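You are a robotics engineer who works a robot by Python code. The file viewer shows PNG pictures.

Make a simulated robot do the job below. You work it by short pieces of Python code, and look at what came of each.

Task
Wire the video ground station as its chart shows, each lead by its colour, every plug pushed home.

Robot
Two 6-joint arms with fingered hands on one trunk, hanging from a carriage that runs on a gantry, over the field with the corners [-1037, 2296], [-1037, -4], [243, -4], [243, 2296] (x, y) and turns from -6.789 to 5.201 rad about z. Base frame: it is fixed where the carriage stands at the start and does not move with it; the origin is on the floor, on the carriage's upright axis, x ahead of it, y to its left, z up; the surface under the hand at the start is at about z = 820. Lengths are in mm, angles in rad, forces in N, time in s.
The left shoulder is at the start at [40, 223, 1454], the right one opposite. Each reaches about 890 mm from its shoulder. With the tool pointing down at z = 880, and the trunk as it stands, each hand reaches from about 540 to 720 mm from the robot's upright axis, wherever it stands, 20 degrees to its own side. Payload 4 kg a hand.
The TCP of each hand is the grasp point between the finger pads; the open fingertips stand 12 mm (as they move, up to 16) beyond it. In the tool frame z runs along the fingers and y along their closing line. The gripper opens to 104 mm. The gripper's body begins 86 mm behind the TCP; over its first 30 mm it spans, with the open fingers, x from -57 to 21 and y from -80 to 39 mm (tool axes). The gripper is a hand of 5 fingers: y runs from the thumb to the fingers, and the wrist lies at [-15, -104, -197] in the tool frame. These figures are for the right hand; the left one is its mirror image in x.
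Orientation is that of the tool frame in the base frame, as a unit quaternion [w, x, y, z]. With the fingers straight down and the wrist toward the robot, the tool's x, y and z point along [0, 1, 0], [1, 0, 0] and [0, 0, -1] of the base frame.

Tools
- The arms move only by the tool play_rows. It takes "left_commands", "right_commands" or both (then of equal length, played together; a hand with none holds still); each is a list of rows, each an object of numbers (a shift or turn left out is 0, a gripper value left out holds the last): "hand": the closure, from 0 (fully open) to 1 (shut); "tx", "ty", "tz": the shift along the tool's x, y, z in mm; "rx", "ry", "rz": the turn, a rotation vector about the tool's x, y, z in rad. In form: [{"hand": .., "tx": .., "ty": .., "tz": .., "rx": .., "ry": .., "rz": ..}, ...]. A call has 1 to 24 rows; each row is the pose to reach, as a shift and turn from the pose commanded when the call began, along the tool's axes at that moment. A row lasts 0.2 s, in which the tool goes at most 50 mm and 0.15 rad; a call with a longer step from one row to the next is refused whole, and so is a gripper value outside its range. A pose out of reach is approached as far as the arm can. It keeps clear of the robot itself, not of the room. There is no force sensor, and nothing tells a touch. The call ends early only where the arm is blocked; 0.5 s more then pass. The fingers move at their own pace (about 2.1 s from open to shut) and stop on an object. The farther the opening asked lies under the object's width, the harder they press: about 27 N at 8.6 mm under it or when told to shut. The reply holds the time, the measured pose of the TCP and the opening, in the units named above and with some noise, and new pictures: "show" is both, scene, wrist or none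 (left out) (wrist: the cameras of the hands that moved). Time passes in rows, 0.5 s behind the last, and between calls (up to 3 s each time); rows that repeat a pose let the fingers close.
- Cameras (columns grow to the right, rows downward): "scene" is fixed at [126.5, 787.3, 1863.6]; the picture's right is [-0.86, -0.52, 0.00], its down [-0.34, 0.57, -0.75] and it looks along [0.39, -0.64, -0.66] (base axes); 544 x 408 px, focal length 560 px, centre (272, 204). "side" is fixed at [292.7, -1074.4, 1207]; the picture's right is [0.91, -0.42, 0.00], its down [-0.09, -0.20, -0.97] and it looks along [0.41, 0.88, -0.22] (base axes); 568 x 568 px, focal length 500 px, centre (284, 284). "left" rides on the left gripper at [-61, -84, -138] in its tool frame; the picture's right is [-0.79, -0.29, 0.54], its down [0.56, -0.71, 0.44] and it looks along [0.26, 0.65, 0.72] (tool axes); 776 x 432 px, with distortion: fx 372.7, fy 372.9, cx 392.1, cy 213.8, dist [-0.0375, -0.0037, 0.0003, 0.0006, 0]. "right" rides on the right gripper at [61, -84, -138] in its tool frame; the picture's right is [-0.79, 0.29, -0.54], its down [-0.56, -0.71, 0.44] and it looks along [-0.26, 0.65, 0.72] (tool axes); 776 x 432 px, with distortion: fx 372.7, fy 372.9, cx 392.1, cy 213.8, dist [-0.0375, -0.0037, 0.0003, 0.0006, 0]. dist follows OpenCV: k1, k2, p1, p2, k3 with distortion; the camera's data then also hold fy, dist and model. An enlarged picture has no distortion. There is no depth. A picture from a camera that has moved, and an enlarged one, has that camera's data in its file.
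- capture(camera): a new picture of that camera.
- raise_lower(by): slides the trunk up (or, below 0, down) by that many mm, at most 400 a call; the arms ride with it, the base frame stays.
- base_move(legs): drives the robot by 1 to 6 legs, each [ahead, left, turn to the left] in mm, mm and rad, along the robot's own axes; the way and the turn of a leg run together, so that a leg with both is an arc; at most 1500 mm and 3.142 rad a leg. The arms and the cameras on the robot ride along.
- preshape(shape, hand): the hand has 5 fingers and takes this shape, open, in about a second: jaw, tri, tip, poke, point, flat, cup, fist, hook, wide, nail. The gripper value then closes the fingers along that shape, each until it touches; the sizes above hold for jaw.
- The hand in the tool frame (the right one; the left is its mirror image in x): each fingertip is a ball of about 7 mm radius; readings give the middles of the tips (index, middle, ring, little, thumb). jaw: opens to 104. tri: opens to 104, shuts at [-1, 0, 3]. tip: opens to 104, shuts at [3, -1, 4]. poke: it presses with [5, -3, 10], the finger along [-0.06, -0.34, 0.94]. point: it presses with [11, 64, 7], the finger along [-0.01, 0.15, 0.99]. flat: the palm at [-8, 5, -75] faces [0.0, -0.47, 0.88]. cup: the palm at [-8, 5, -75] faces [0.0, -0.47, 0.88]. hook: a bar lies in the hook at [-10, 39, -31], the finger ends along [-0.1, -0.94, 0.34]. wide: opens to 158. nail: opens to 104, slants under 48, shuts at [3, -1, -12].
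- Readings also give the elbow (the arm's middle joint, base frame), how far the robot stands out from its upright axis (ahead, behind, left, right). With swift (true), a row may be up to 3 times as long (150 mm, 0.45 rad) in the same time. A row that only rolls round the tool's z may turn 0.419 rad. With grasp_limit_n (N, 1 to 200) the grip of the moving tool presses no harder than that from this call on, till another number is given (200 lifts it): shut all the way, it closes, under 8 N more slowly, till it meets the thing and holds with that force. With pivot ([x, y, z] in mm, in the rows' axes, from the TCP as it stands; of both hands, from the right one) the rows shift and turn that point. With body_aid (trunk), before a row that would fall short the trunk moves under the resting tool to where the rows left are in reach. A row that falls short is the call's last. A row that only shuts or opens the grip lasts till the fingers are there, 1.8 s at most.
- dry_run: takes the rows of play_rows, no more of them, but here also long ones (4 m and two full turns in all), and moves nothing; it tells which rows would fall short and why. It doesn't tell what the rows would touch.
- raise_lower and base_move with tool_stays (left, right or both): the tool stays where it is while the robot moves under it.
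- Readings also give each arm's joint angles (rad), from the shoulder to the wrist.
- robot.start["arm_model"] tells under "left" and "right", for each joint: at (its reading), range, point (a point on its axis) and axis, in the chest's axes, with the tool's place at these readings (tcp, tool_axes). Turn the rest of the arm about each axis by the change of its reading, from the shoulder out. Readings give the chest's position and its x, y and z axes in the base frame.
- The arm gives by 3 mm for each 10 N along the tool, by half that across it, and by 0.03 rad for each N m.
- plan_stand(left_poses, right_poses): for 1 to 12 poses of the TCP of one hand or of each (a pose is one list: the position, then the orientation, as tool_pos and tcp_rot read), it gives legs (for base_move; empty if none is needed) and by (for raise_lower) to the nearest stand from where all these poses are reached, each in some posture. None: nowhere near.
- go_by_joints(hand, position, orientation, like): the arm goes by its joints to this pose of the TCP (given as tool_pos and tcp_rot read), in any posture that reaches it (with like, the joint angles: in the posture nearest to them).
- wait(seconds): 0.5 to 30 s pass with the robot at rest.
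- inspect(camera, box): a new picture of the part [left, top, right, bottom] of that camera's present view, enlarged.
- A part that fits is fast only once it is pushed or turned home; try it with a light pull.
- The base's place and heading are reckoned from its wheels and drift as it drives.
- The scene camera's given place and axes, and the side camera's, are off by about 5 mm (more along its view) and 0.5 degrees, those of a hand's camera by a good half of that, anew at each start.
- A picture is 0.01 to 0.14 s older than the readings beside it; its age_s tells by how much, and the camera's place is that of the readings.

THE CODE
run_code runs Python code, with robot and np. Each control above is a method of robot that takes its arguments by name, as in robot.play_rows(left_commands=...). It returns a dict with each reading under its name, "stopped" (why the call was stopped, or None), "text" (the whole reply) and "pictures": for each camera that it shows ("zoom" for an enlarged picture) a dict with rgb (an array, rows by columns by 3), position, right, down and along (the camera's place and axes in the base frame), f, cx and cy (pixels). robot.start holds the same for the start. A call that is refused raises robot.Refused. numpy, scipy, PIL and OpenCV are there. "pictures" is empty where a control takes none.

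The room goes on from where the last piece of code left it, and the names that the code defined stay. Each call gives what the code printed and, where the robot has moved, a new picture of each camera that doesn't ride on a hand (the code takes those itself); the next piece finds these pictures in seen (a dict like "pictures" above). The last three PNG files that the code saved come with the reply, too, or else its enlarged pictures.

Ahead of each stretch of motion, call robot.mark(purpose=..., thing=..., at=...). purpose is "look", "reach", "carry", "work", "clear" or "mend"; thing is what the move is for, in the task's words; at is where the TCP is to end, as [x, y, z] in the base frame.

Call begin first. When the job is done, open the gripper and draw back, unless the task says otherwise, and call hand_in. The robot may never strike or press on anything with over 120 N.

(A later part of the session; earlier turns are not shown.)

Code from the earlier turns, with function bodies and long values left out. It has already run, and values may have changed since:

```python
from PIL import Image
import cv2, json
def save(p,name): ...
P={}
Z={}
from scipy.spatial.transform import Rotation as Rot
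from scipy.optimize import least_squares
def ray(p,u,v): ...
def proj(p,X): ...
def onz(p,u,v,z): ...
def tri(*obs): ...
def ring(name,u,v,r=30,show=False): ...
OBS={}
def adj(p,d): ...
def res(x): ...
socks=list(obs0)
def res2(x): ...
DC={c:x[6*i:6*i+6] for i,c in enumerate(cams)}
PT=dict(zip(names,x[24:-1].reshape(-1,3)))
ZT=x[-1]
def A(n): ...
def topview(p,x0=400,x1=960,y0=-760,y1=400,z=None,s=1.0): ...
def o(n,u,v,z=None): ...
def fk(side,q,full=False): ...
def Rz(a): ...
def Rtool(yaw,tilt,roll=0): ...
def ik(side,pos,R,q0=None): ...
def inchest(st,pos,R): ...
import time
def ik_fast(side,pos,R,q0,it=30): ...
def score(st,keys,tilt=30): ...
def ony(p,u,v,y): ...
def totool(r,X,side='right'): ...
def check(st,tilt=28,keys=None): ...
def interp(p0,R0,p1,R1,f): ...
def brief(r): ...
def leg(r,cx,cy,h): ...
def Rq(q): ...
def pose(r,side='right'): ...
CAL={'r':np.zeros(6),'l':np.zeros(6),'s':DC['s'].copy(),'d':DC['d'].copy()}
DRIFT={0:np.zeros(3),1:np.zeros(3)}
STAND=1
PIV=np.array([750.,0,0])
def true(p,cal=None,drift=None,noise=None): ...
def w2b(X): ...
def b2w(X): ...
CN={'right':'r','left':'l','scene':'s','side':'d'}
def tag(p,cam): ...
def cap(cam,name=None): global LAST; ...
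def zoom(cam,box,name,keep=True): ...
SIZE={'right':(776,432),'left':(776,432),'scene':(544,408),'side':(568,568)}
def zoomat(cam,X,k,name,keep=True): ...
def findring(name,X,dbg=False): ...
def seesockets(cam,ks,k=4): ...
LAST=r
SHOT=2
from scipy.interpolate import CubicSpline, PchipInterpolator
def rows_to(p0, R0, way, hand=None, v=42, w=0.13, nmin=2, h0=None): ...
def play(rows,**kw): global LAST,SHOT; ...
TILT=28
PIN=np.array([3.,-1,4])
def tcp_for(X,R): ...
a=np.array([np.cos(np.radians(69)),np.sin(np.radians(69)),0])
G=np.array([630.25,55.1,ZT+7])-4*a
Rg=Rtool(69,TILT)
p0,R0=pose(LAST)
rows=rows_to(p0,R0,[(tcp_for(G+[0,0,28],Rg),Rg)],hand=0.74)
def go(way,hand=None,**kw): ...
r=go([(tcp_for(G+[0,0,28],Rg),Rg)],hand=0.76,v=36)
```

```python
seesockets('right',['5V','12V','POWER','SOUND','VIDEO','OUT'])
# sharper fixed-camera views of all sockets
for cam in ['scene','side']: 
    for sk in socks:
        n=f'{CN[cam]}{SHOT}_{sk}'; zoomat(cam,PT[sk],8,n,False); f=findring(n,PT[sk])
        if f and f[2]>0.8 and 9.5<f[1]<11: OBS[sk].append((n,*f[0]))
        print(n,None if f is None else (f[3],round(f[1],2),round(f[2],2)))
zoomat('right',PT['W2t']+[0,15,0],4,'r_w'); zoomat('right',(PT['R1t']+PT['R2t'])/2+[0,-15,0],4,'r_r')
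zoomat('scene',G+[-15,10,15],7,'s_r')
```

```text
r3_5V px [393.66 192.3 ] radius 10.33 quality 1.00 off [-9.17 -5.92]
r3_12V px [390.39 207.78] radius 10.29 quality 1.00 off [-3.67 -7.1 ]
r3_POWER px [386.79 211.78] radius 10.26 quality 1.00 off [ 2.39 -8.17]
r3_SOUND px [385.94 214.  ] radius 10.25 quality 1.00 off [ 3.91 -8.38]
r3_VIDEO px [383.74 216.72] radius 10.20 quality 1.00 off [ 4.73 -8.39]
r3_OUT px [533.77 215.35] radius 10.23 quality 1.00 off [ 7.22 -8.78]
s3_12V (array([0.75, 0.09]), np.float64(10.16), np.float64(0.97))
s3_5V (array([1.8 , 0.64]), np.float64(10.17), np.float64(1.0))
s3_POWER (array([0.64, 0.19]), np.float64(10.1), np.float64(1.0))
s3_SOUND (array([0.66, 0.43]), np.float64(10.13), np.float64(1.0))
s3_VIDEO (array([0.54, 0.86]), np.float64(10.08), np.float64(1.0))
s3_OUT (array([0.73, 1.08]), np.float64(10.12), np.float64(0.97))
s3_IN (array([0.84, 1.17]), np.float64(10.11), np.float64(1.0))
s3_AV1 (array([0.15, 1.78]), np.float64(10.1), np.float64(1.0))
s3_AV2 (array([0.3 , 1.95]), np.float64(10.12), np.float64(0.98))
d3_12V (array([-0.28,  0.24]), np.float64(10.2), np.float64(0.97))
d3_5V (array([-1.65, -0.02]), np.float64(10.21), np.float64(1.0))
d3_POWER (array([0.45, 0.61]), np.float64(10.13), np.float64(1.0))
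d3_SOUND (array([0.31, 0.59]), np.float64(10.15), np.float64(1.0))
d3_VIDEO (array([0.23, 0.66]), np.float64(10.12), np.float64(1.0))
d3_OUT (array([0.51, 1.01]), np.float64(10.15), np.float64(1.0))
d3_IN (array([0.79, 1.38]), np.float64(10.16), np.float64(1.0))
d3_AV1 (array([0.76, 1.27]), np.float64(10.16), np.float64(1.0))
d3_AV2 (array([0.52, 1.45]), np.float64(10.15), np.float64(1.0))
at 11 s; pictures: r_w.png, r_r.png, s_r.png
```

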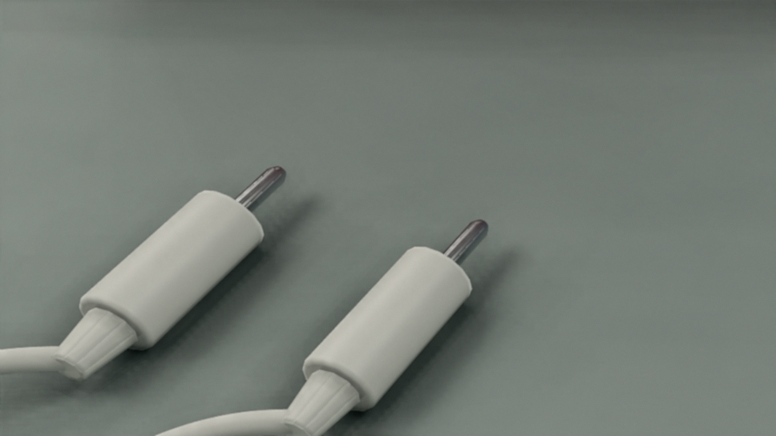

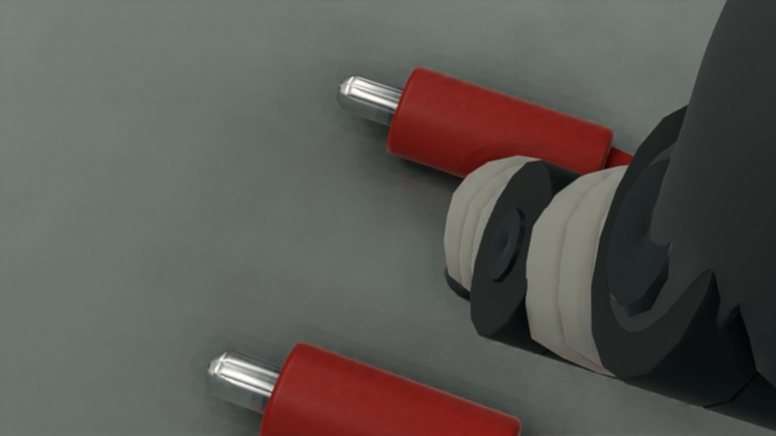

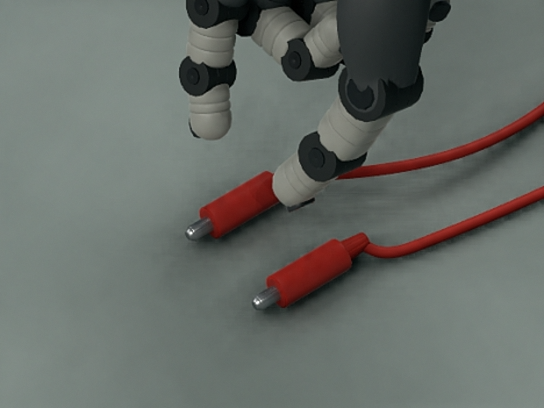

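```python
OBS['W1t'].append(('r_w',282,169.5)); OBS['W2t'].append(('r_w',484,222.5))
OBS['R1t']+= [('r_r',340,92),('s_r',188,236)]; OBS['R2t']+=[('r_r',209,370),('s_r',254,305)]
def tipb(r,i): p,R=pose(r); return p+R@np.array(r['right_fingertips'][i])
KNOWN=[('s_r',210,120,tipb(LAST,0),1),('r_z',418,77,tipb(LAST,0),1),('s_r',293,186,tipb(LAST,4),1)]
from scipy.sparse import lil_matrix
def solve(verbose=True,wshot=(0.4,0.0012)):
    global ZT,PT,CAL,DRIFT,NOISE
    names=list(OBS); cams=['l','r','s','d']; stands=sorted(DRIFT)[1:]
    shots=sorted({(Z[n]['cam'],Z[n]['shot']) for k in names for n,_,_ in OBS[k] if Z[n]['cam'] in 'lr'})
    x0=np.r_[np.concatenate([CAL[c] for c in cams]),np.concatenate([DRIFT[s] for s in stands]),np.zeros(6*len(shots)),np.array([PT[k] for k in names]).ravel(),ZT]
    i1=24;i2=i1+3*len(stands);i3=i2+6*len(shots)
    def unpack(x):
        return ({c:x[6*i:6*i+6] for i,c in enumerate(cams)},{0:np.zeros(3),**{s:x[i1+3*i:i1+3*i+3] for i,s in enumerate(stands)}},{s:x[i2+6*i:i2+6*i+6] for i,s in enumerate(shots)},dict(zip(names,x[i3:-1].reshape(-1,3))),x[-1])
    pics={n for k in names for n,_,_ in OBS[k]}|{k[0] for k in KNOWN}
    lite={n:{k:v for k,v in Z[n].items() if k!='rgb'} for n in pics}
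    def f(x,dep=None):
        cal,dr,no,pt,zt=unpack(x); T={n:true(p,cal,dr,no.get((p['cam'],p['shot']))) for n,p in lite.items()}; out=[]
        def cols(n):
            p=lite[n]; c=list(range(6*cams.index(p['cam']),6*cams.index(p['cam'])+6))
            if p['cam'] in 'lr':
                if (p['cam'],p['shot']) in shots: j=i2+6*shots.index((p['cam'],p['shot'])); c+=list(range(j,j+6))
                if p['stand']: j=i1+3*stands.index(p['stand']); c+=list(range(j,j+3))
            return c
        def add(v,c):
            v=np.atleast_1d(v); out.extend(v)
            if dep is not None: dep.extend([c() ]*len(v))
        for j,k in enumerate(names):
            pc=list(range(i3+3*j,i3+3*j+3))
            for n,u,v in OBS[k]:
                add((proj(T[n],pt[k])-[u,v])/(0.7 if k in socks else 2.5),lambda:cols(n)+pc)
            if k.endswith('b') and len(k)>3: add((pt[k][2]-zt)/1.0,lambda:pc+[len(x)-1])
            if k.endswith('t') and len(k)==3: add((pt[k][2]-zt-5.9)/0.3,lambda:pc+[len(x)-1])
        for n,u,v,X,st in KNOWN:
            d=dr[st]; Xw=Rz(d[2])@(X-PIV)+PIV+[d[0],d[1],0]
            add((proj(T[n],Xw)-[u,v])/(0.8*T[n]['f']/np.linalg.norm(Xw-T[n]['position'])),lambda:cols(n)+list(range(i1,i2)))
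        sc=lambda:[i3+3*names.index(k)+a for k in socks for a in (0,2)]
        S=np.array([pt[k] for k in socks]); add((S[:,2]-S[:,2].mean())/0.1,sc); add((S[:,0]-S[:,0].mean())/0.3,sc)
        for i,c in enumerate(cams):
            sp,sr=(2.0,0.004) if c in 'lr' else (5,0.007); add(np.r_[cal[c][:3]/sp,cal[c][3:]/sr],lambda:list(range(6*i,6*i+6)))
        for i,s in enumerate(stands): add(dr[s]/[8,8,0.01],lambda:list(range(i1+3*i,i1+3*i+3)))
        for i,s in enumerate(shots): add(np.r_[no[s][:3]/wshot[0],no[s][3:]/wshot[1]],lambda:list(range(i2+6*i,i2+6*i+6)))
        add((zt-820)/4,lambda:[len(x)-1])
        return np.array(out)
    dep=[]; f(x0,dep); Js=lil_matrix((len(dep),len(x0)))
    for i,c in enumerate(dep): Js[i,c]=1
    from scipy.optimize._numdiff import approx_derivative,group_columns
    gr=group_columns(Js); x=x0.copy()
    for it in range(6):
        r_=f(x); J=approx_derivative(f,x,method='2-point',abs_step=1e-6,f0=r_,sparsity=(Js,gr)).toarray()
        w=1/np.sqrt(1+(r_/2)**2); H=J.T@(w[:,None]*J); dx=-np.linalg.solve(H,J.T@(w*r_)); x+=dx
        if np.abs(dx).max()<0.01: break
    CAL,DRIFT,NOISE,pt,ZT=unpack(x); PT.update(pt); sd=np.sqrt(np.diag(np.linalg.inv(H)))
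    if verbose:
        print('rms',np.sqrt(np.mean(f(x)**2)),'table %.2f +- %.2f'%(ZT,sd[-1]))
        for c in cams: print(c,CAL[c][:3],np.degrees(CAL[c][3:]))
        for s in stands: print('drift',s,DRIFT[s][:2],np.degrees(DRIFT[s][2]))
        for k in socks+['R1t','R2t','W1t','W2t','Y1t','Y2t']: print(k,PT[k],end='; ')
        print('\nshot noise',{s:np.round(np.r_[v[:3],v[3:]*1000],1).tolist() for s,v in list(NOISE.items())[-4:]})
        for n,u,v,X,st in KNOWN[-3:]: print(n,proj(true(Z[n]),Rz(DRIFT[st][2])@(X-PIV)+PIV+[*DRIFT[st][:2],0])-[u,v])
t0=time.time(); solve(); print(time.time()-t0)
```

```text
rms 0.36037850251797005 table 820.14 +- 1.21
l [ 0.93 -0.12  1.4 ] [-0.07  0.02  0.15]
r [ 2.51 -2.25 -3.15] [ 0.19 -0.07  0.23]
s [ 1.43 -2.73  1.5 ] [-0.39  0.2  -0.12]
d [4.57 0.12 4.34] [-0.22 -0.02  0.03]
drift 1 [0.63 0.7 ] -0.16115482600318218
12V [833.88 135.05 864.06]; 5V [833.92 214.99 864.06]; POWER [833.84  -2.91 864.03]; SOUND [833.85 -64.9  864.03]; VIDEO [ 833.83 -126.79  864.03]; OUT [ 833.81 -284.96  864.06]; IN [ 833.86 -364.92  864.04]; AV1 [ 833.87 -545.03  864.03]; AV2 [ 833.89 -625.09  864.02]; R1t [639.56  75.34 826.02]; R2t [603.89  88.85 826.06]; W1t [755.18 192.49 825.92]; W2t [742.52 154.87 825.96]; Y1t [729.72 295.81 825.99]; Y2t [735.8  256.81 825.98]; 
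shot noise {('r', 0): [-0.1, 0.0, 0.3, 0.3, -0.7, 0.3], ('r', 1): [-0.0, 0.1, -0.1, 0.1, 0.4, 0.5], ('r', 2): [0.1, -0.2, 0.1, -0.3, -0.4, -0.6], ('r', 3): [0.1, 0.0, -0.1, 0.4, 0.4, -0.0]}
s_r [1.22 0.37]
r_z [-4.09 -1.48]
s_r [-0.49 -2.95]
0.9491944313049316
at 11 s; pictures: none, as the robot has not moved
```

```python
def T(n): return true(Z[n])
def tri2(*obs): return tri(*[(T(n),u,v) for n,u,v in obs])
Xt=b2w(tipb(LAST,4)); Xi=b2w(tipb(LAST,0)); print(Xt,Xi)
def circle(im,p,X,r,col=(0,255,0)):
    c=proj(p,X); rr=r*p['f']/((np.array(X)-p['position'])@p['along']); cv2.circle(im,(int(c[0]*8),int(c[1]*8)),int(rr*8),col,1,cv2.LINE_AA,3)
for cam,k,n in [('side',18,'d_t'),('scene',16,'s_t'),('right',4,'r_t')]:
    zoomat(cam,(Xt+Xi)/2,k,n,False); im=Z[n]['rgb'].copy()
    for X in (Xt,Xi): circle(im,T(n),X,7)
    Image.fromarray(im).save(n+'.png')
```

```text
[609.88  55.   851.24] [647.63  47.6  853.74]
at 11 s; pictures: d_t.png, s_t.png, r_t.png
```

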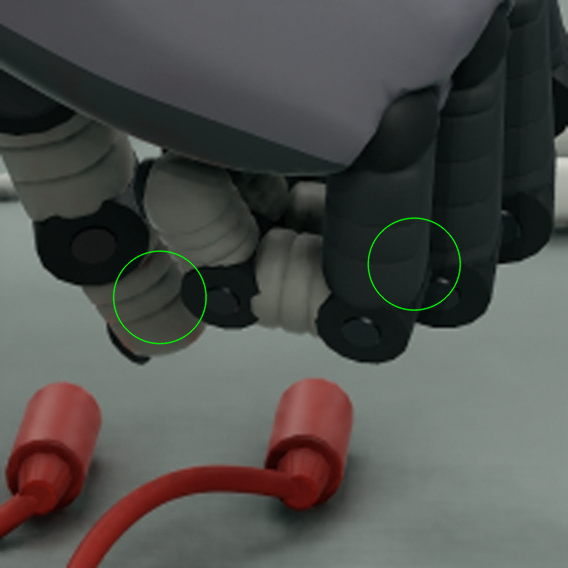

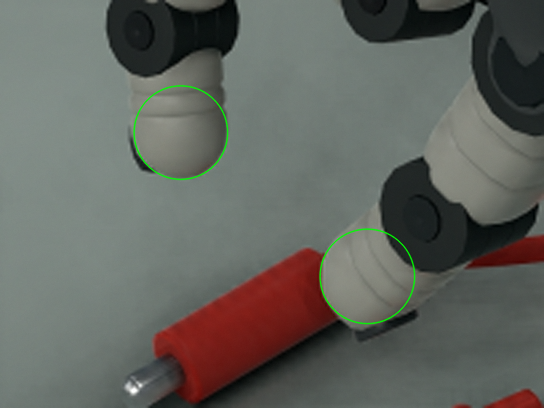

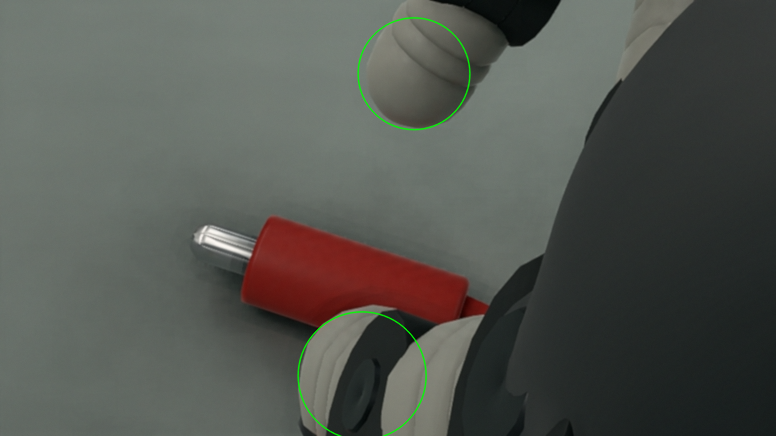

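```python
X,e=tri2(('d_t',146,363),('s_t',358,339)); print('nail end',X,e,totool(LAST,w2b(X)),X-Xt)
def ontoolx(n,u,v,xt):
    o_,d=ray(T(n),u,v); p,R=pose(LAST); o2=R.T@(w2b(o_)-p); d2=R.T@(Rz(-DRIFT[STAND][2])@d); return o2+d2*(xt-o2[0])/d2[0]
print('little PIP cap',ontoolx('d_t',361,330,-58),'DIP cap',ontoolx('d_t',222,300,-54),'ring PIP cap',ontoolx('d_t',440,293,-38))
print('little tip',LAST['right_fingertips'])
TI=np.array([6.3,11.8,4.3]); TT=np.array([0.1,-12.8,3.4]); PIN=(TI+TT)/2
def Rgrasp(yaw,tilt=28,roll=0):
    # plug frame in tool axes: yg from thumb to index, ag along the plug, dg down
    yg=(TI-TT)/np.linalg.norm(TI-TT); zz=np.array([0,0,1.])-yg*yg[2]; zz/=np.linalg.norm(zz); xx=np.cross(yg,zz)
    return Rtool(yaw,tilt,roll)@np.array([xx,yg,zz])
for tilt in [24,28,32]:
  for roll in [0,4]:
    R=Rgrasp(0,tilt,roll)
    print(tilt,roll,{k:np.round((R@(np.array(v)-PIN))[[0,2]],1).tolist() for k,v in dict(index=TI,thumb=TT,nail=totool(LAST,w2b(X))+[0,7,0],lPIP=[-53,23,-42],lDIP=[-49,4,-37],cam=[78,-95,-128],knuckle=[24,40,-60]).items()})
```

```text
nail end [609.    58.35 840.28] [0.63 0.63] [ -2.55 -21.82  14.39] [ -0.88   3.35 -10.95]
little PIP cap [-58.    15.69 -47.56] DIP cap [-54.    -3.91 -50.07] ring PIP cap [-38.    25.52 -34.59]
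little tip [[7.1, 18.1, 4.3], [-10.1, -3.9, -46.0], [-25.7, -7.2, -55.1], [-42.0, -10.4, -61.9], [0.1, -19.8, 3.4]]
24 0 {'index': [0.0, -0.0], 'thumb': [0.0, -0.0], 'nail': [2.6, -11.0], 'lPIP': [-73.8, 17.7], 'lDIP': [-63.7, 16.0], 'cam': [34.8, 156.9], 'knuckle': [-17.2, 63.9]}
24 4 {'index': [0.0, -0.9], 'thumb': [0.0, 0.9], 'nail': [2.6, -9.9], 'lPIP': [-73.8, 17.1], 'lDIP': [-63.7, 16.6], 'cam': [34.8, 162.0], 'knuckle': [-17.2, 60.8]}
28 0 {'index': [-0.0, -0.0], 'thumb': [0.0, 0.0], 'nail': [3.4, -10.8], 'lPIP': [-74.9, 12.5], 'lDIP': [-64.7, 11.5], 'cam': [23.8, 158.9], 'knuckle': [-21.6, 62.6]}
28 4 {'index': [-0.0, -0.9], 'thumb': [0.0, 0.9], 'nail': [3.4, -9.7], 'lPIP': [-74.9, 11.9], 'lDIP': [-64.7, 12.2], 'cam': [23.8, 164.0], 'knuckle': [-21.6, 59.5]}
32 0 {'index': [0.0, -0.0], 'thumb': [0.0, 0.0], 'nail': [4.1, -10.5], 'lPIP': [-75.5, 7.2], 'lDIP': [-65.3, 7.0], 'cam': [12.6, 160.2], 'knuckle': [-25.9, 60.9]}
32 4 {'index': [0.0, -0.9], 'thumb': [0.0, 0.9], 'nail': [4.1, -9.4], 'lPIP': [-75.5, 6.7], 'lDIP': [-65.3, 7.6], 'cam': [12.6, 165.3], 'knuckle': [-25.9, 57.8]}
at 11 s; pictures: none, as the robot has not moved
```

```python
from scipy.ndimage import map_coordinates as mc
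DIM={'red':dict(rb=6.0,Lb=28.,rp=2.75,Lp=9.5),'white':dict(rb=5.75,Lb=28.,rp=1.7,Lp=14.),'yellow':dict(rb=5.75,Lb=28.,rp=1.7,Lp=14.)}
def projN(p,X):
    c=(np.asarray(X)-p['position'])@np.array([p['right'],p['down'],p['along']]).T
    return np.stack([p['cx']+p['f']*c[...,0]/c[...,2],p['cy']+p['f']*c[...,1]/c[...,2]],-1)
def axis(yaw,pitch): return np.array([np.cos(pitch)*np.cos(yaw),np.cos(pitch)*np.sin(yaw),np.sin(pitch)])
def outline(p,F,a,D,pin=False):
    # silhouette points, and points a little outside them; F = middle of the front face
    w=p['position']-F; wp=w-a*(w@a); d=np.linalg.norm(wp); e1=wp/d; e2=np.cross(a,e1); pts=[];outs=[]
    def side(r,ss):
        c=r/d; s_=np.sqrt(1-c*c)
        for sg in (1,-1):
            n=c*e1+sg*s_*e2
            for s in ss: pts.append(F+a*s+r*n); outs.append(F+a*s+(r+0.3)*n)
    if not pin:
        side(D['rb'],np.linspace(-1.5,-D['Lb']+1.5,18))
        sg=1 if w@a<0 else -1
        for t in np.linspace(-1.1,1.1,12):
            n=sg*np.cos(t)*e1+np.sin(t)*e2; X=F+(D['rb']-0.35)*n-0.15*a; pts.append(X); outs.append(X+0.3*(a*np.cos(t)+0.5*np.sin(t)*e2))
    else:
        side(D['rp'],np.linspace(3,D['Lp']-D['rp'],6)); C=F+a*(D['Lp']-D['rp']); v=(p['position']-C)/np.linalg.norm(p['position']-C); b1=a-v*(a@v); b1/=np.linalg.norm(b1); b2=np.cross(v,b1)
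        for t in np.linspace(-1.2,1.2,7): n=np.cos(t)*b1+np.sin(t)*b2; pts.append(C+D['rp']*n); outs.append(C+(D['rp']+0.3)*n)
    return projN(p,np.array(pts)),projN(p,np.array(outs))
def feat(rgb,col):
    im=cv2.GaussianBlur(rgb.astype('f4'),(0,0),0.9); R_,G_,B_=im[...,0],im[...,1],im[...,2]; s=R_+G_+B_+30
    if col=='red': return np.clip((R_-G_)/s*3,0,1)
    if col=='yellow': return np.clip(((R_+G_)/2-B_)/s*3.2,0,1)
    return np.clip(np.log(s)*1.6,0,99)
def fitplug(ns,col,F,yaw,pitch,table=False,free=(),rng=(2.5,1.2,0.7,0.5),extra=None,tips=(),draw=True):
    D=dict(DIM[col]); Ps={n:T(n) for n in ns}; Fe={n:feat(Z[n]['rgb'],col) for n in ns}
    x=np.r_[F,np.radians(yaw),np.radians(pitch),[D[k] for k in free]]
    def un(x): return x[:3],axis(x[3],x[4]),{**D,**dict(zip(free,x[5:]))}
    for rg in rng:
        M=[]
        for n in ns:
            p=Ps[n]; q,qo=outline(p,*un(x)); nn=qo-q; nn/=np.linalg.norm(nn,axis=1)[:,None]; k=p['f']/np.linalg.norm(p['position']-x[:3])
            tt=np.arange(-rg*k-2,rg*k+2.01,0.25); Q=q[:,None]+tt[None,:,None]*nn[:,None]; V=mc(Fe[n],[Q[...,1],Q[...,0]],order=1,mode='nearest')
            Gd=V[:,:-12]-V[:,12:]; i=Gd.argmax(1); st=Gd.max(1); E=q+tt[i+6][:,None]*nn; H,W=Fe[n].shape
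            ok=(st>0.12)&(E[:,0]>2)&(E[:,0]<W-3)&(E[:,1]>2)&(E[:,1]<H-3)&(i>0)&(i<Gd.shape[1]-1)
            M.append((n,E,nn,ok,max(0.6,0.08*k)))
        def f(x):
            out=[(((outline(Ps[n],*un(x))[0]-E)*nn).sum(1)/sg)[ok] for n,E,nn,ok,sg in M]
            Fc,a,Dd=un(x)
            for n,u,v in tips: out.append((projN(T(n),Fc+a*(Dd['Lp']-Dd['rp']))-[u,v])/0.7)
            return np.concatenate(out)
        def g(x):
            r_=f(x); r_=np.sign(r_)*np.sqrt(np.log1p(r_**2)); e=[(x[:3]-F)/30]
            if table: e+= [[(x[2]-ZT-un(x)[2]['rb'])/0.1,x[4]/0.003]]
            if extra: e+=[extra(*un(x))]
            return np.concatenate([r_]+e)
        s=least_squares(g,x,x_scale=np.r_[1,1,1,.03,.03,np.ones(len(free))]); x=s.x
    Fc,a,Dd=un(x); sd=np.sqrt(np.diag(np.linalg.pinv(s.jac.T@s.jac)))
    print(col,'face',Fc,'yaw %.1f pitch %.1f'%tuple(np.degrees(x[3:5])),{k:round(Dd[k],2) for k in free},'tip',Fc+a*Dd['Lp'],'used',[int(m[3].sum()) for m in M],'inl',int((np.abs(f(x))<1.5).sum()),'sd',sd[:3],np.degrees(sd[3:5]))
    if draw:
        for (n,E,nn,ok,sg) in M:
            im=Z[n]['rgb'].copy()
            for pin in (False,True):
                for q in outline(Ps[n],Fc,a,Dd,pin)[0]: cv2.circle(im,(int(q[0]*8),int(q[1]*8)),10,(0,255,255) if pin else (0,255,0),-1,cv2.LINE_AA,3)
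            Image.fromarray(im).save(n+'.png')
    return Fc,a
zoomat('right',[615,65,826],2.6,'r_rr',False)
a=axis(np.radians(69),0)
F2,a2=fitplug(['r_rr','s_r','l_red'],'red',PT['R2t']-9.5*a,69,0,table=True,free=('rb',),draw=False)
F1,a1=fitplug(['r_rr','s_r','l_red'],'red',PT['R1t']-9.5*a,69,0,table=True,free=('rb',))
```

```text
red face [601.21  80.57 825.8 ] yaw 69.0 pitch 0.1 {'rb': np.float64(5.83)} tip [604.61  89.44 825.82] used [48, 44, 40] inl 110 sd [0.04 0.04 0.07] [0.13 0.16]
red face [636.93  67.06 825.98] yaw 69.2 pitch 0.0 {'rb': np.float64(5.89)} tip [640.3   75.94 825.98] used [37, 44, 43] inl 120 sd [0.06 0.04 0.08] [0.2  0.16]
at 11 s; pictures: r_rr.png, s_r.png, l_red.png
```

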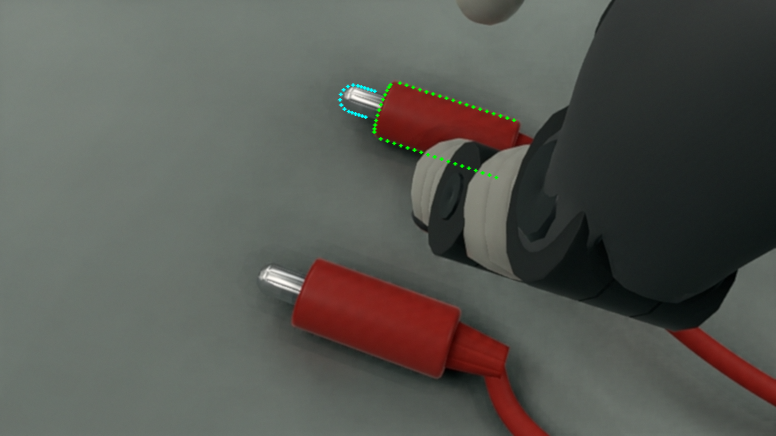

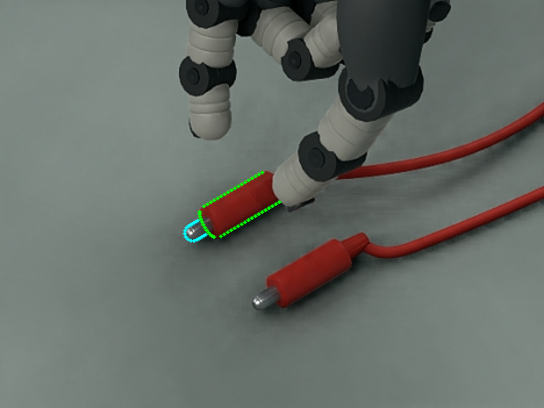

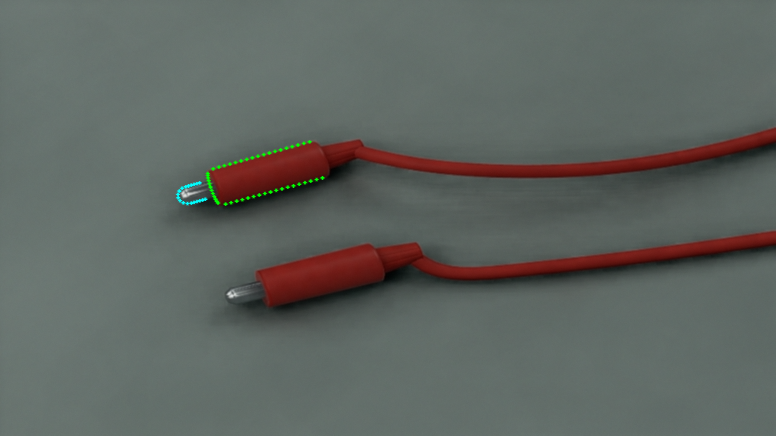

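```python
DIM['red'].update(rb=5.85,Lp=9.3)
TILT,ROLL=33,6
def grasp_pose(F,a,back=18,h=8.0,tilt=None):
    yaw=np.degrees(np.arctan2(a[1],a[0])-DRIFT[STAND][2]); R=Rgrasp(yaw,TILT if tilt is None else tilt,ROLL)
    X=w2b(np.array(F)-back*np.array(a)); X[2]=ZT+h
    return X-R@PIN,R
pg,Rg=grasp_pose(F1,a1)
for k,v in dict(index=TI,thumb=TT,nail=[-2.5,-14.8,14.4],lPIP=[-51,15,-47],lDIP=[-47,-4,-50],rPIP=[-31,25,-35],rDIP=[-27,7,-27]).items(): print(k,round((pg+Rg@np.array(v))[2]-ZT,1),end='; ')
print(pg)
r=go([(pg+[0,0,13],Rg),(pg,Rg)],hand=0.805,v=10,w=0.1)
p,R=pose(r); print('err',p-pg,np.degrees(Rot.from_matrix(R@Rg.T).as_rotvec()),'tips over table',tipb(r,0)[2]-ZT,tipb(r,4)[2]-ZT)
zoomat('right',F1-12*a1,3,'r_z'); zoomat('scene',F1-12*a1,12,'s_z'); zoomat('side',F1-12*a1,10,'d_z')
```

```text
index 6.7; thumb 9.3; nail -0.8; lPIP 19.9; lDIP 28.4; rPIP 18.0; rDIP 17.0; [627.84  44.8  829.63]
7 rows
t 13.2 stopped None pos [629.7, 45.5, 830.7] rot [-0.214, 0.856, 0.429, 0.193] open 18.7 
 tips [7.0, 15.3, 4.2] [0.0, -18.3, 2.7] q [-0.152, 0.068, 0.0, 1.785, 0.019, -0.97, 1.063] base [119.9, 214.6, 0.212] chest [121.4, 216.7, 1361.8]
err [1.86 0.7  1.07] [ 0.24 -0.45  0.24] tips over table 7.588673250951615 11.98786470703078
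at 13 s; pictures: scene, side, r_z.png, s_z.png, d_z.png
```

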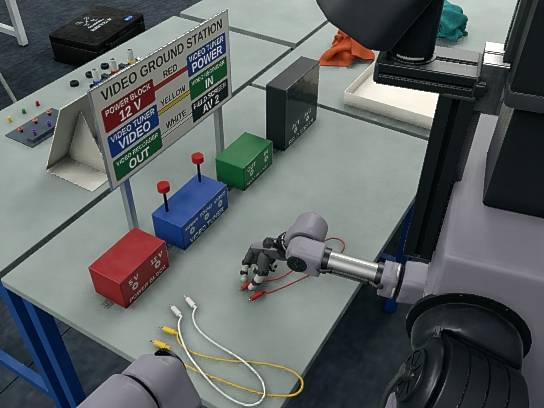

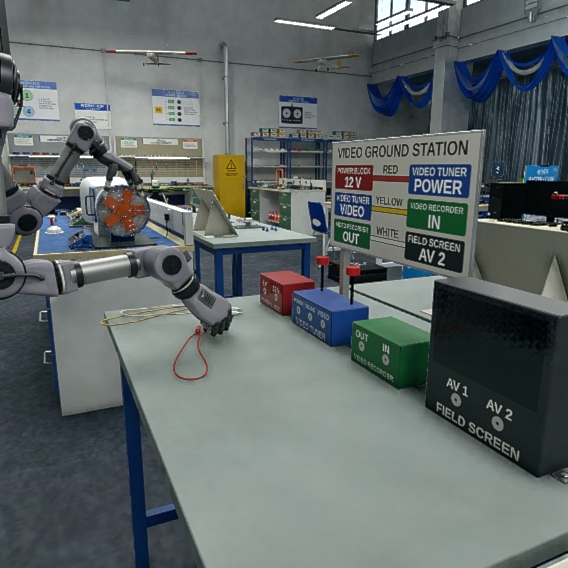

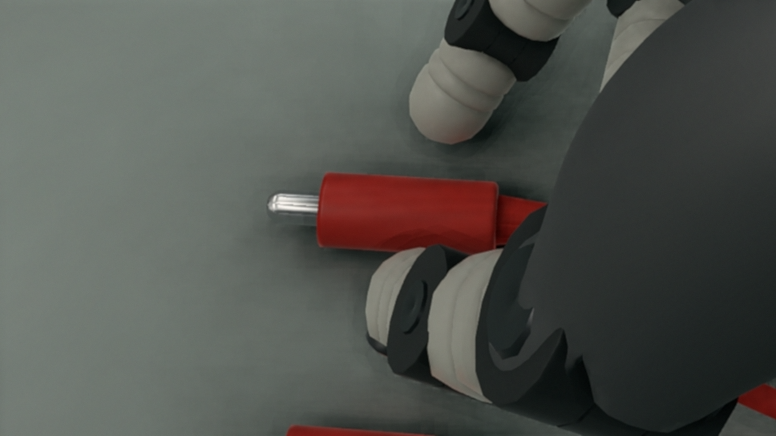

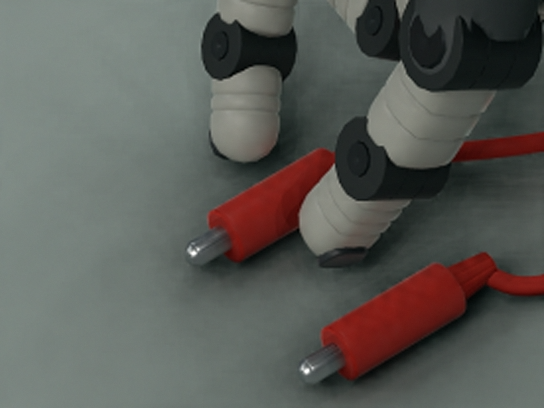

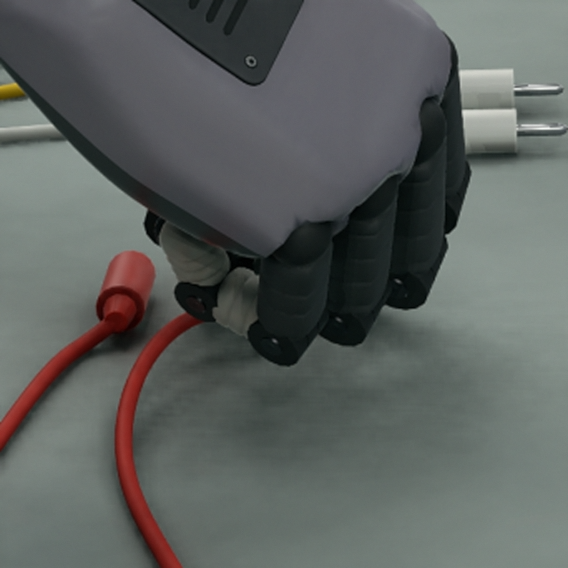

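```python
r=play([{'hand':1.0}])
print('tips over table',tipb(r,0)[2]-ZT,tipb(r,4)[2]-ZT)
zoomat('right',F1-12*a1,3,'r_z'); zoomat('scene',F1-12*a1,12,'s_z')
Fh,ah=fitplug(['r_z','s_z'],'red',F1,69,0,rng=(4,2.5,1.2,0.7,0.5))
```

```text
t 14.5 stopped None pos [630.7, 46.2, 833.7] rot [-0.216, 0.856, 0.427, 0.194] open 5.9 
 tips [6.4, 4.6, 2.6] [-6.1, -5.6, 1.1] q [-0.15, 0.068, 0.0, 1.789, 0.019, -0.974, 1.066] base [119.9, 214.6, 0.212] chest [121.4, 216.9, 1361.8]
tips over table 13.771902296837993 10.640631589773307
red face [635.69  60.99 818.29] yaw 75.0 pitch -13.5 {} tip [638.03  69.72 816.12] used [19, 18] inl 16 sd [0.22 0.14 0.51] [1.01 1.88]
at 14 s; pictures: scene, side, r_z.png, s_z.png
```

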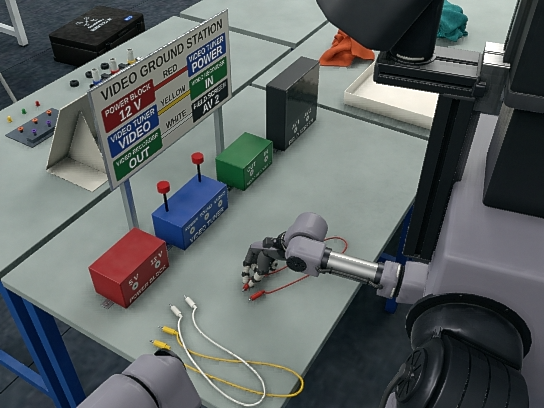

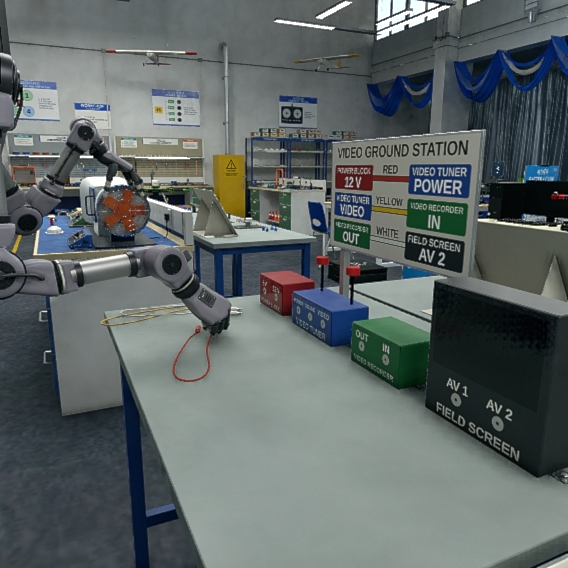

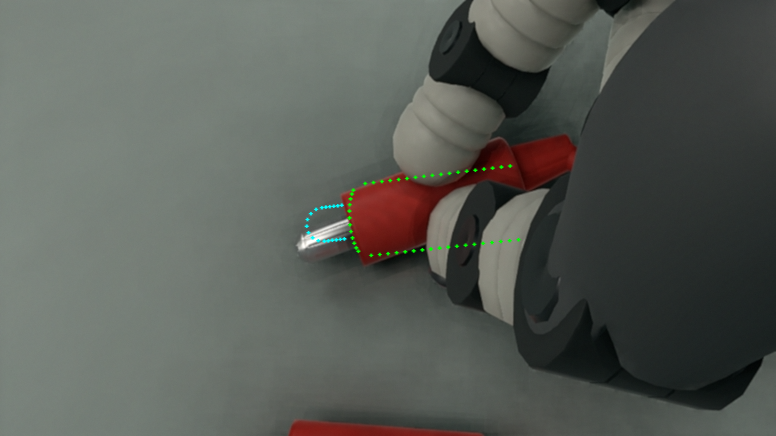

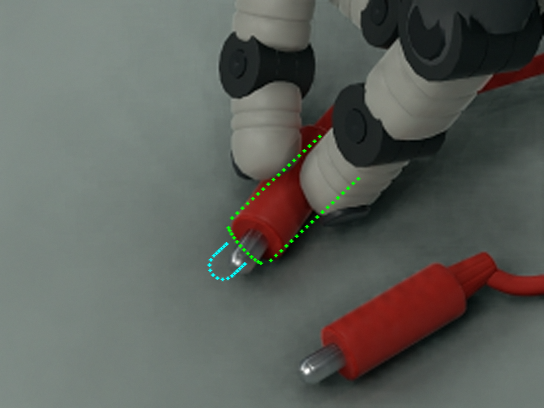

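```python
robot.mark(purpose='mend',thing='red lead, first plug',at=[630,46,831])
r=play([{'hand':0.78}],grasp_limit_n=6)
print('tips over table',tipb(r,0)[2]-ZT,tipb(r,4)[2]-ZT)
zoomat('right',F1-12*a1,3,'r_z'); zoomat('scene',F1-12*a1,12,'s_z')
```

```text
t 16.2 stopped None pos [628.5, 44.4, 831.0] rot [-0.214, 0.857, 0.429, 0.191] open 25.1 
 tips [7.2, 16.9, 3.3] [0.5, -20.2, 3.3] q [-0.154, 0.068, 0.0, 1.787, 0.017, -0.974, 1.065] base [119.9, 214.5, 0.21] chest [121.1, 216.8, 1361.7]
tips over table 8.356729130626604 12.458234875720109
at 16 s; pictures: scene, side, r_z.png, s_z.png
```

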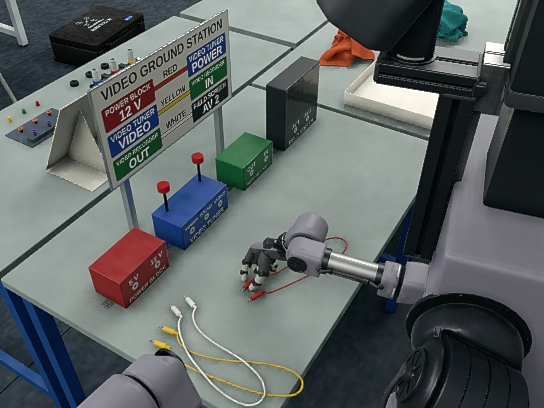

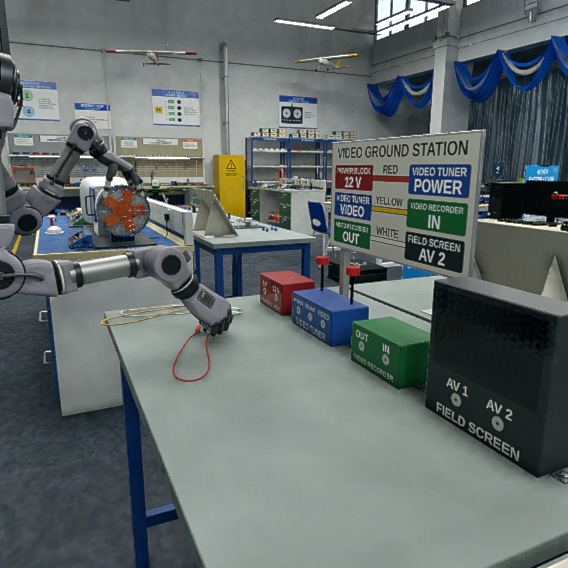

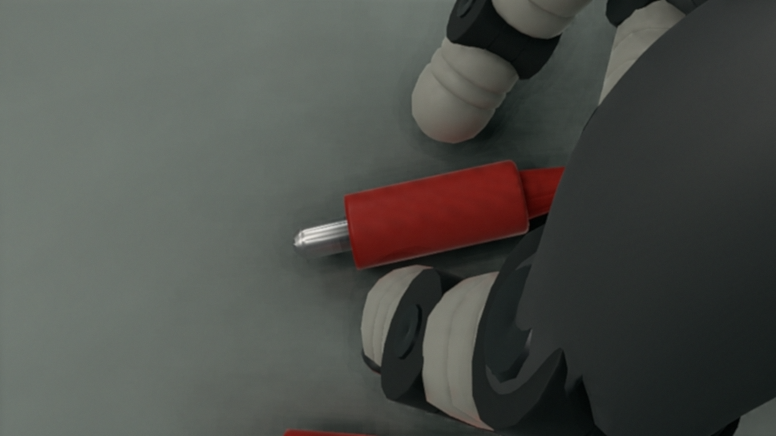

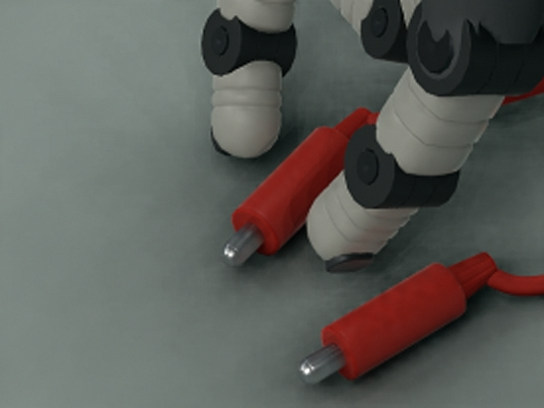

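```python
Fa,e=tri2(('r_z',352,233),('s_z',254,229)); print(Fa,e)
F1,a1=fitplug(['r_z','s_z'],'red',Fa,86,0,rng=(3,2,1.2,0.7,0.5))
a1=axis(np.arctan2(a1[1],a1[0]),0)
pg,Rg=grasp_pose(F1,a1,back=17,h=9.2); p,R=pose(LAST); print(pg,p,np.degrees(Rot.from_matrix(Rg@R.T).as_rotvec()))
```

```text
[632.09  62.43 826.34] [0.38 0.38]
red face [632.53  62.75 825.31] yaw 85.7 pitch 0.1 {} tip [633.23  72.02 825.32] used [48, 32] inl 56 sd [0.11 0.09 0.27] [0.45 1.08]
[629.87  40.01 830.83] [628.5  44.4 831. ] [-0.15  0.22 16.2 ]
at 16 s; pictures: r_z.png, s_z.png
```

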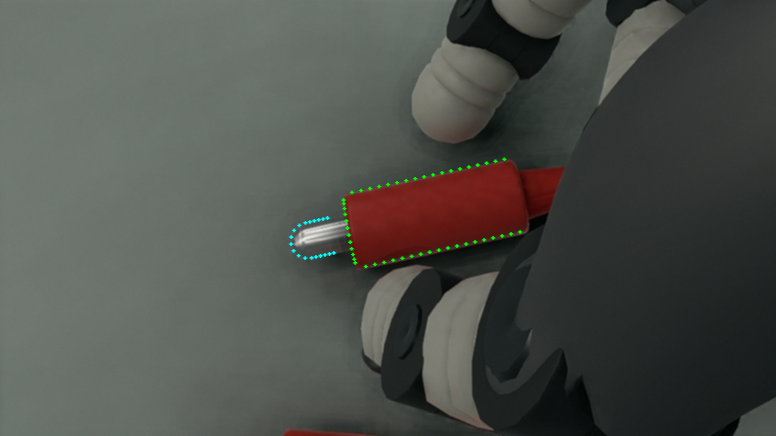

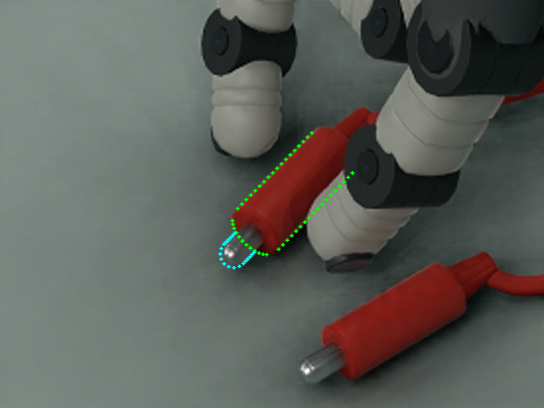

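```python
CMD=(np.array([627.84,44.8,829.63]),Rgrasp(69.2-np.degrees(DRIFT[1][2]),33,6))
def play(rows,**kw):
    global LAST,SHOT,CMD
    r=robot.play_rows(right_commands=rows,**kw); LAST=r; SHOT+=1; brief(r)
    g=lambda ks:np.array([rows[-1].get(k,0) for k in ks]); p,R=CMD
    CMD=(p+R@g(['tx','ty','tz']),R@Rot.from_rotvec(g(['rx','ry','rz'])).as_matrix())
    pm,Rm=pose(r); print(' measured - commanded',pm-CMD[0],np.degrees(Rot.from_matrix(Rm@CMD[1].T).as_rotvec()))
    return r
def sync():
    global CMD; CMD=pose(LAST)
def go(way,hand=None,pre=(),post=(),**kw):
    p0,R0=CMD; lim={k:kw.pop(k) for k in ['grasp_limit_n'] if k in kw}
    rows=list(pre)+rows_to(p0,R0,way,hand,**kw)
    for h in post: rows.append({**rows[-1],'hand':h})
    t=robot.dry_run(right_commands=rows)['text']
    if 'every row is in reach' not in t: print('NOT PLAYED',t); return None
    print(len(rows),'rows'); return play(rows,**lim)
pg,Rg=grasp_pose(F1,a1,back=17,h=9.2)
mid=interp(CMD[0],CMD[1],pg,Rg,0.5)
r=go([(mid[0]+[0,0,3],mid[1]),(pg,Rg)],hand=0.8,v=5,w=0.08)
r=play([{'hand':1.0}],grasp_limit_n=6)
print('tips over table',tipb(r,0)[2]-ZT,tipb(r,4)[2]-ZT)
zoomat('right',F1-12*a1,3,'r_z'); zoomat('scene',F1-12*a1,12,'s_z')
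```

```text
5 rows
t 17.7 stopped None pos [631.1, 41.2, 831.6] rot [-0.237, 0.789, 0.544, 0.16] open 19.1 
 tips [6.4, 15.2, 3.6] [-0.5, -18.3, 3.4] q [-0.119, 0.199, 0.0, 1.777, 0.332, -1.005, 0.761] base [119.9, 214.6, 0.212] chest [121.2, 216.8, 1361.7]
 measured - commanded [1.23 1.19 0.77] [ 0.09 -0.34 -0.25]
t 19.0 stopped None pos [630.2, 40.4, 831.5] rot [-0.238, 0.789, 0.543, 0.159] open 6.5 
 tips [6.8, 8.0, 4.4] [0.1, -11.3, 2.8] q [-0.119, 0.197, 0.0, 1.775, 0.33, -1.005, 0.761] base [119.9, 214.6, 0.212] chest [121.1, 216.8, 1361.7]
 measured - commanded [0.33 0.39 0.67] [ 0.13 -0.16 -0.3 ]
tips over table 9.527866709230807 11.368874619807798
at 19 s; pictures: scene, side, r_z.png, s_z.png
```

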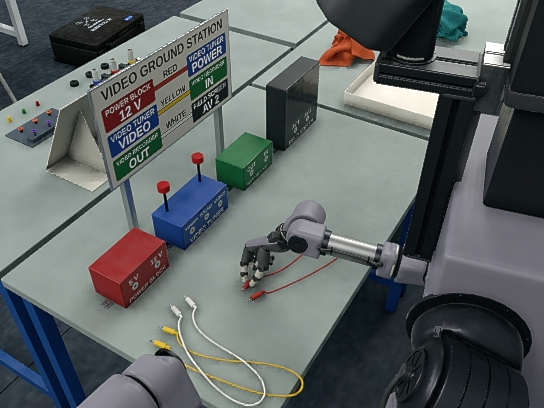

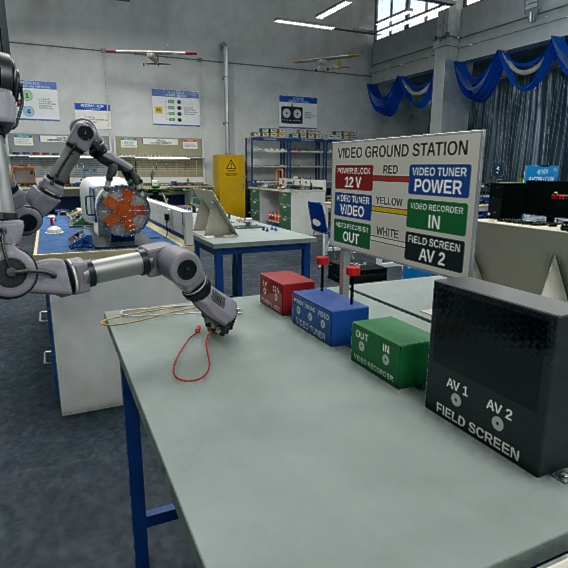

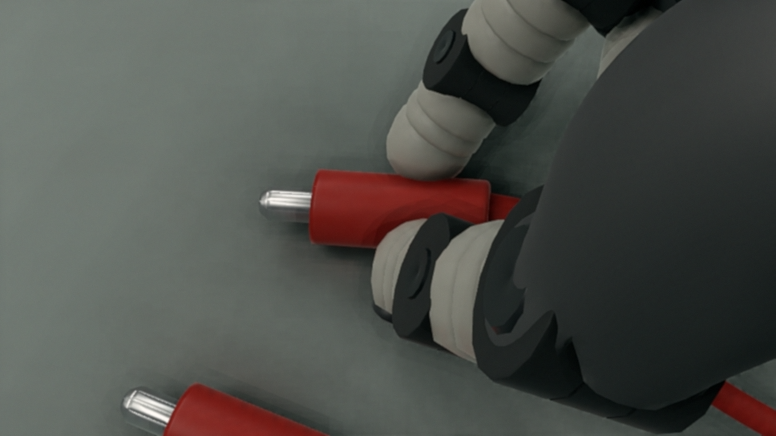

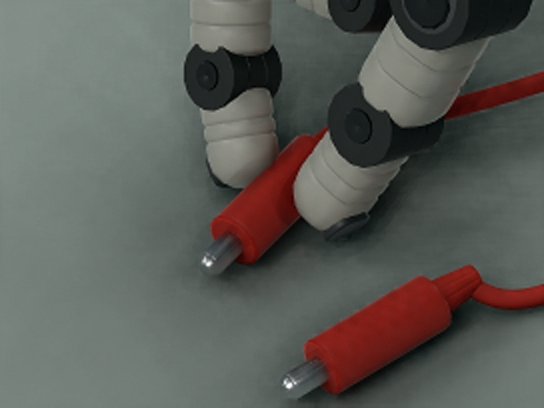

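```python
robot.mark(purpose='carry',thing='red lead, first plug',at=[795,-3,868])
r=go([(CMD[0]+[0,0,20],CMD[1])],v=7)
zoomat('right',F1-12*a1+[0,0,18],3,'r_z'); zoomat('scene',F1-12*a1+[0,0,12],12,'s_z')
```

```text
3 rows
t 20.1 stopped None pos [630.4, 40.5, 849.8] rot [-0.238, 0.789, 0.543, 0.159] open 0.0 
 tips [6.5, 4.9, 4.7] [0.6, -7.3, 2.9] q [-0.122, 0.209, 0.0, 1.836, 0.328, -1.058, 0.787] base [119.9, 214.6, 0.212] chest [121.1, 216.9, 1361.7]
 measured - commanded [ 0.53  0.49 -1.03] [ 0.13 -0.16 -0.3 ]
at 20 s; pictures: scene, side, r_z.png, s_z.png
```

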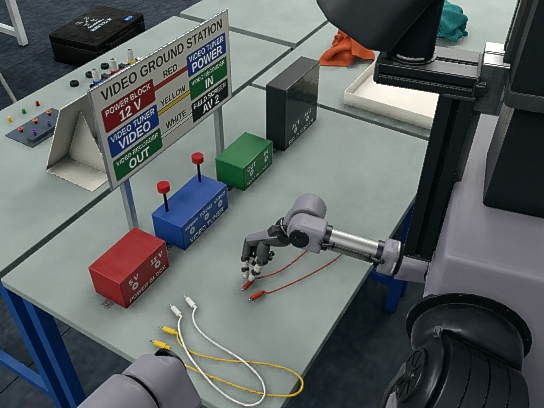

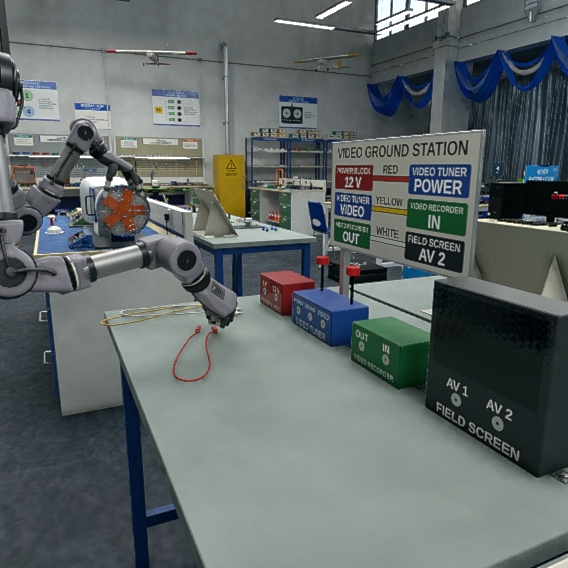

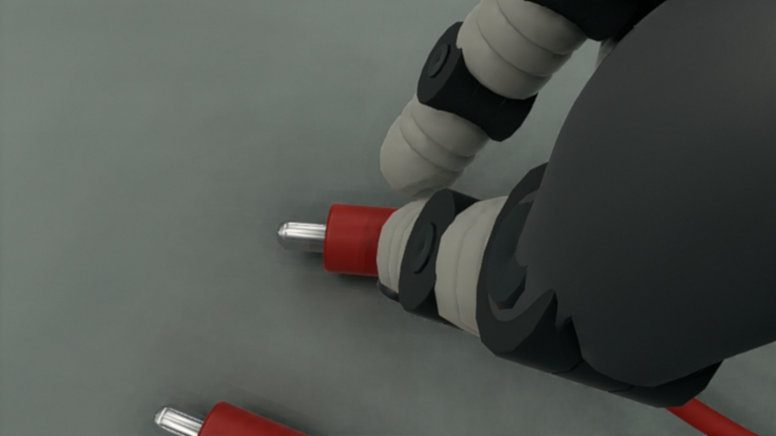

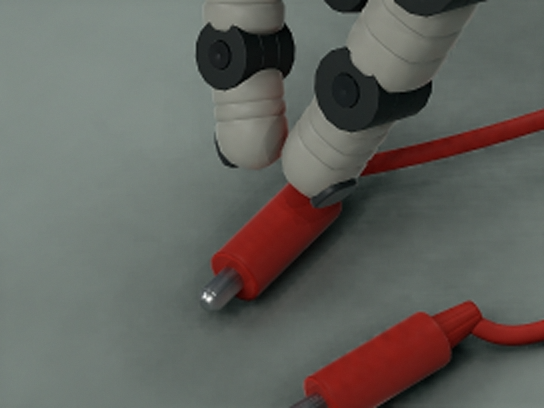

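```python
robot.mark(purpose='mend',thing='red lead, first plug',at=[630,44,820])
r=robot.preshape(shape='nail',hand='right'); LAST=r; brief(r)
r=play([{'hand':0.78}],grasp_limit_n=5)
print(r['right_fingertips'])
Xt=b2w(tipb(LAST,4)); Xi=b2w(tipb(LAST,0)); print(Xt,Xi)
for cam,k,n in [('side',14,'d_t'),('scene',14,'s_t'),('right',3,'r_t')]:
    zoomat(cam,(Xt+Xi)/2,k,n,False); im=Z[n]['rgb'].copy()
    for X in (Xt,Xi): circle(im,T(n),X,7)
    Image.fromarray(im).save(n+'.png')
```

```text
t 21.0 stopped None pos [630.3, 40.8, 850.1] rot [-0.238, 0.789, 0.543, 0.159] open 92.8 
 tips [10.1, 56.2, 3.6] [0.5, -55.7, 2.1] q [-0.122, 0.208, 0.0, 1.838, 0.328, -1.059, 0.787] base [119.9, 214.6, 0.212] chest [121.1, 216.9, 1361.7]
t 23.3 stopped None pos [630.3, 40.8, 850.1] rot [-0.238, 0.789, 0.543, 0.159] open 23.6 
 tips [6.9, 17.5, -12.6] [1.4, -20.4, -13.5] q [-0.122, 0.208, 0.0, 1.838, 0.328, -1.059, 0.787] base [119.9, 214.6, 0.212] chest [121.1, 216.9, 1361.7]
 measured - commanded [ 0.43  0.79 -0.73] [ 0.13 -0.16 -0.3 ]
[[6.9, 17.5, -12.6], [-10.1, -3.5, -46.5], [-25.8, -6.8, -54.8], [-42.5, -9.3, -62.2], [1.4, -20.4, -13.5]]
[612.61  41.62 866.24] [649.93  35.07 860.6 ]
at 23 s; pictures: scene, side, d_t.png, s_t.png, r_t.png
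```

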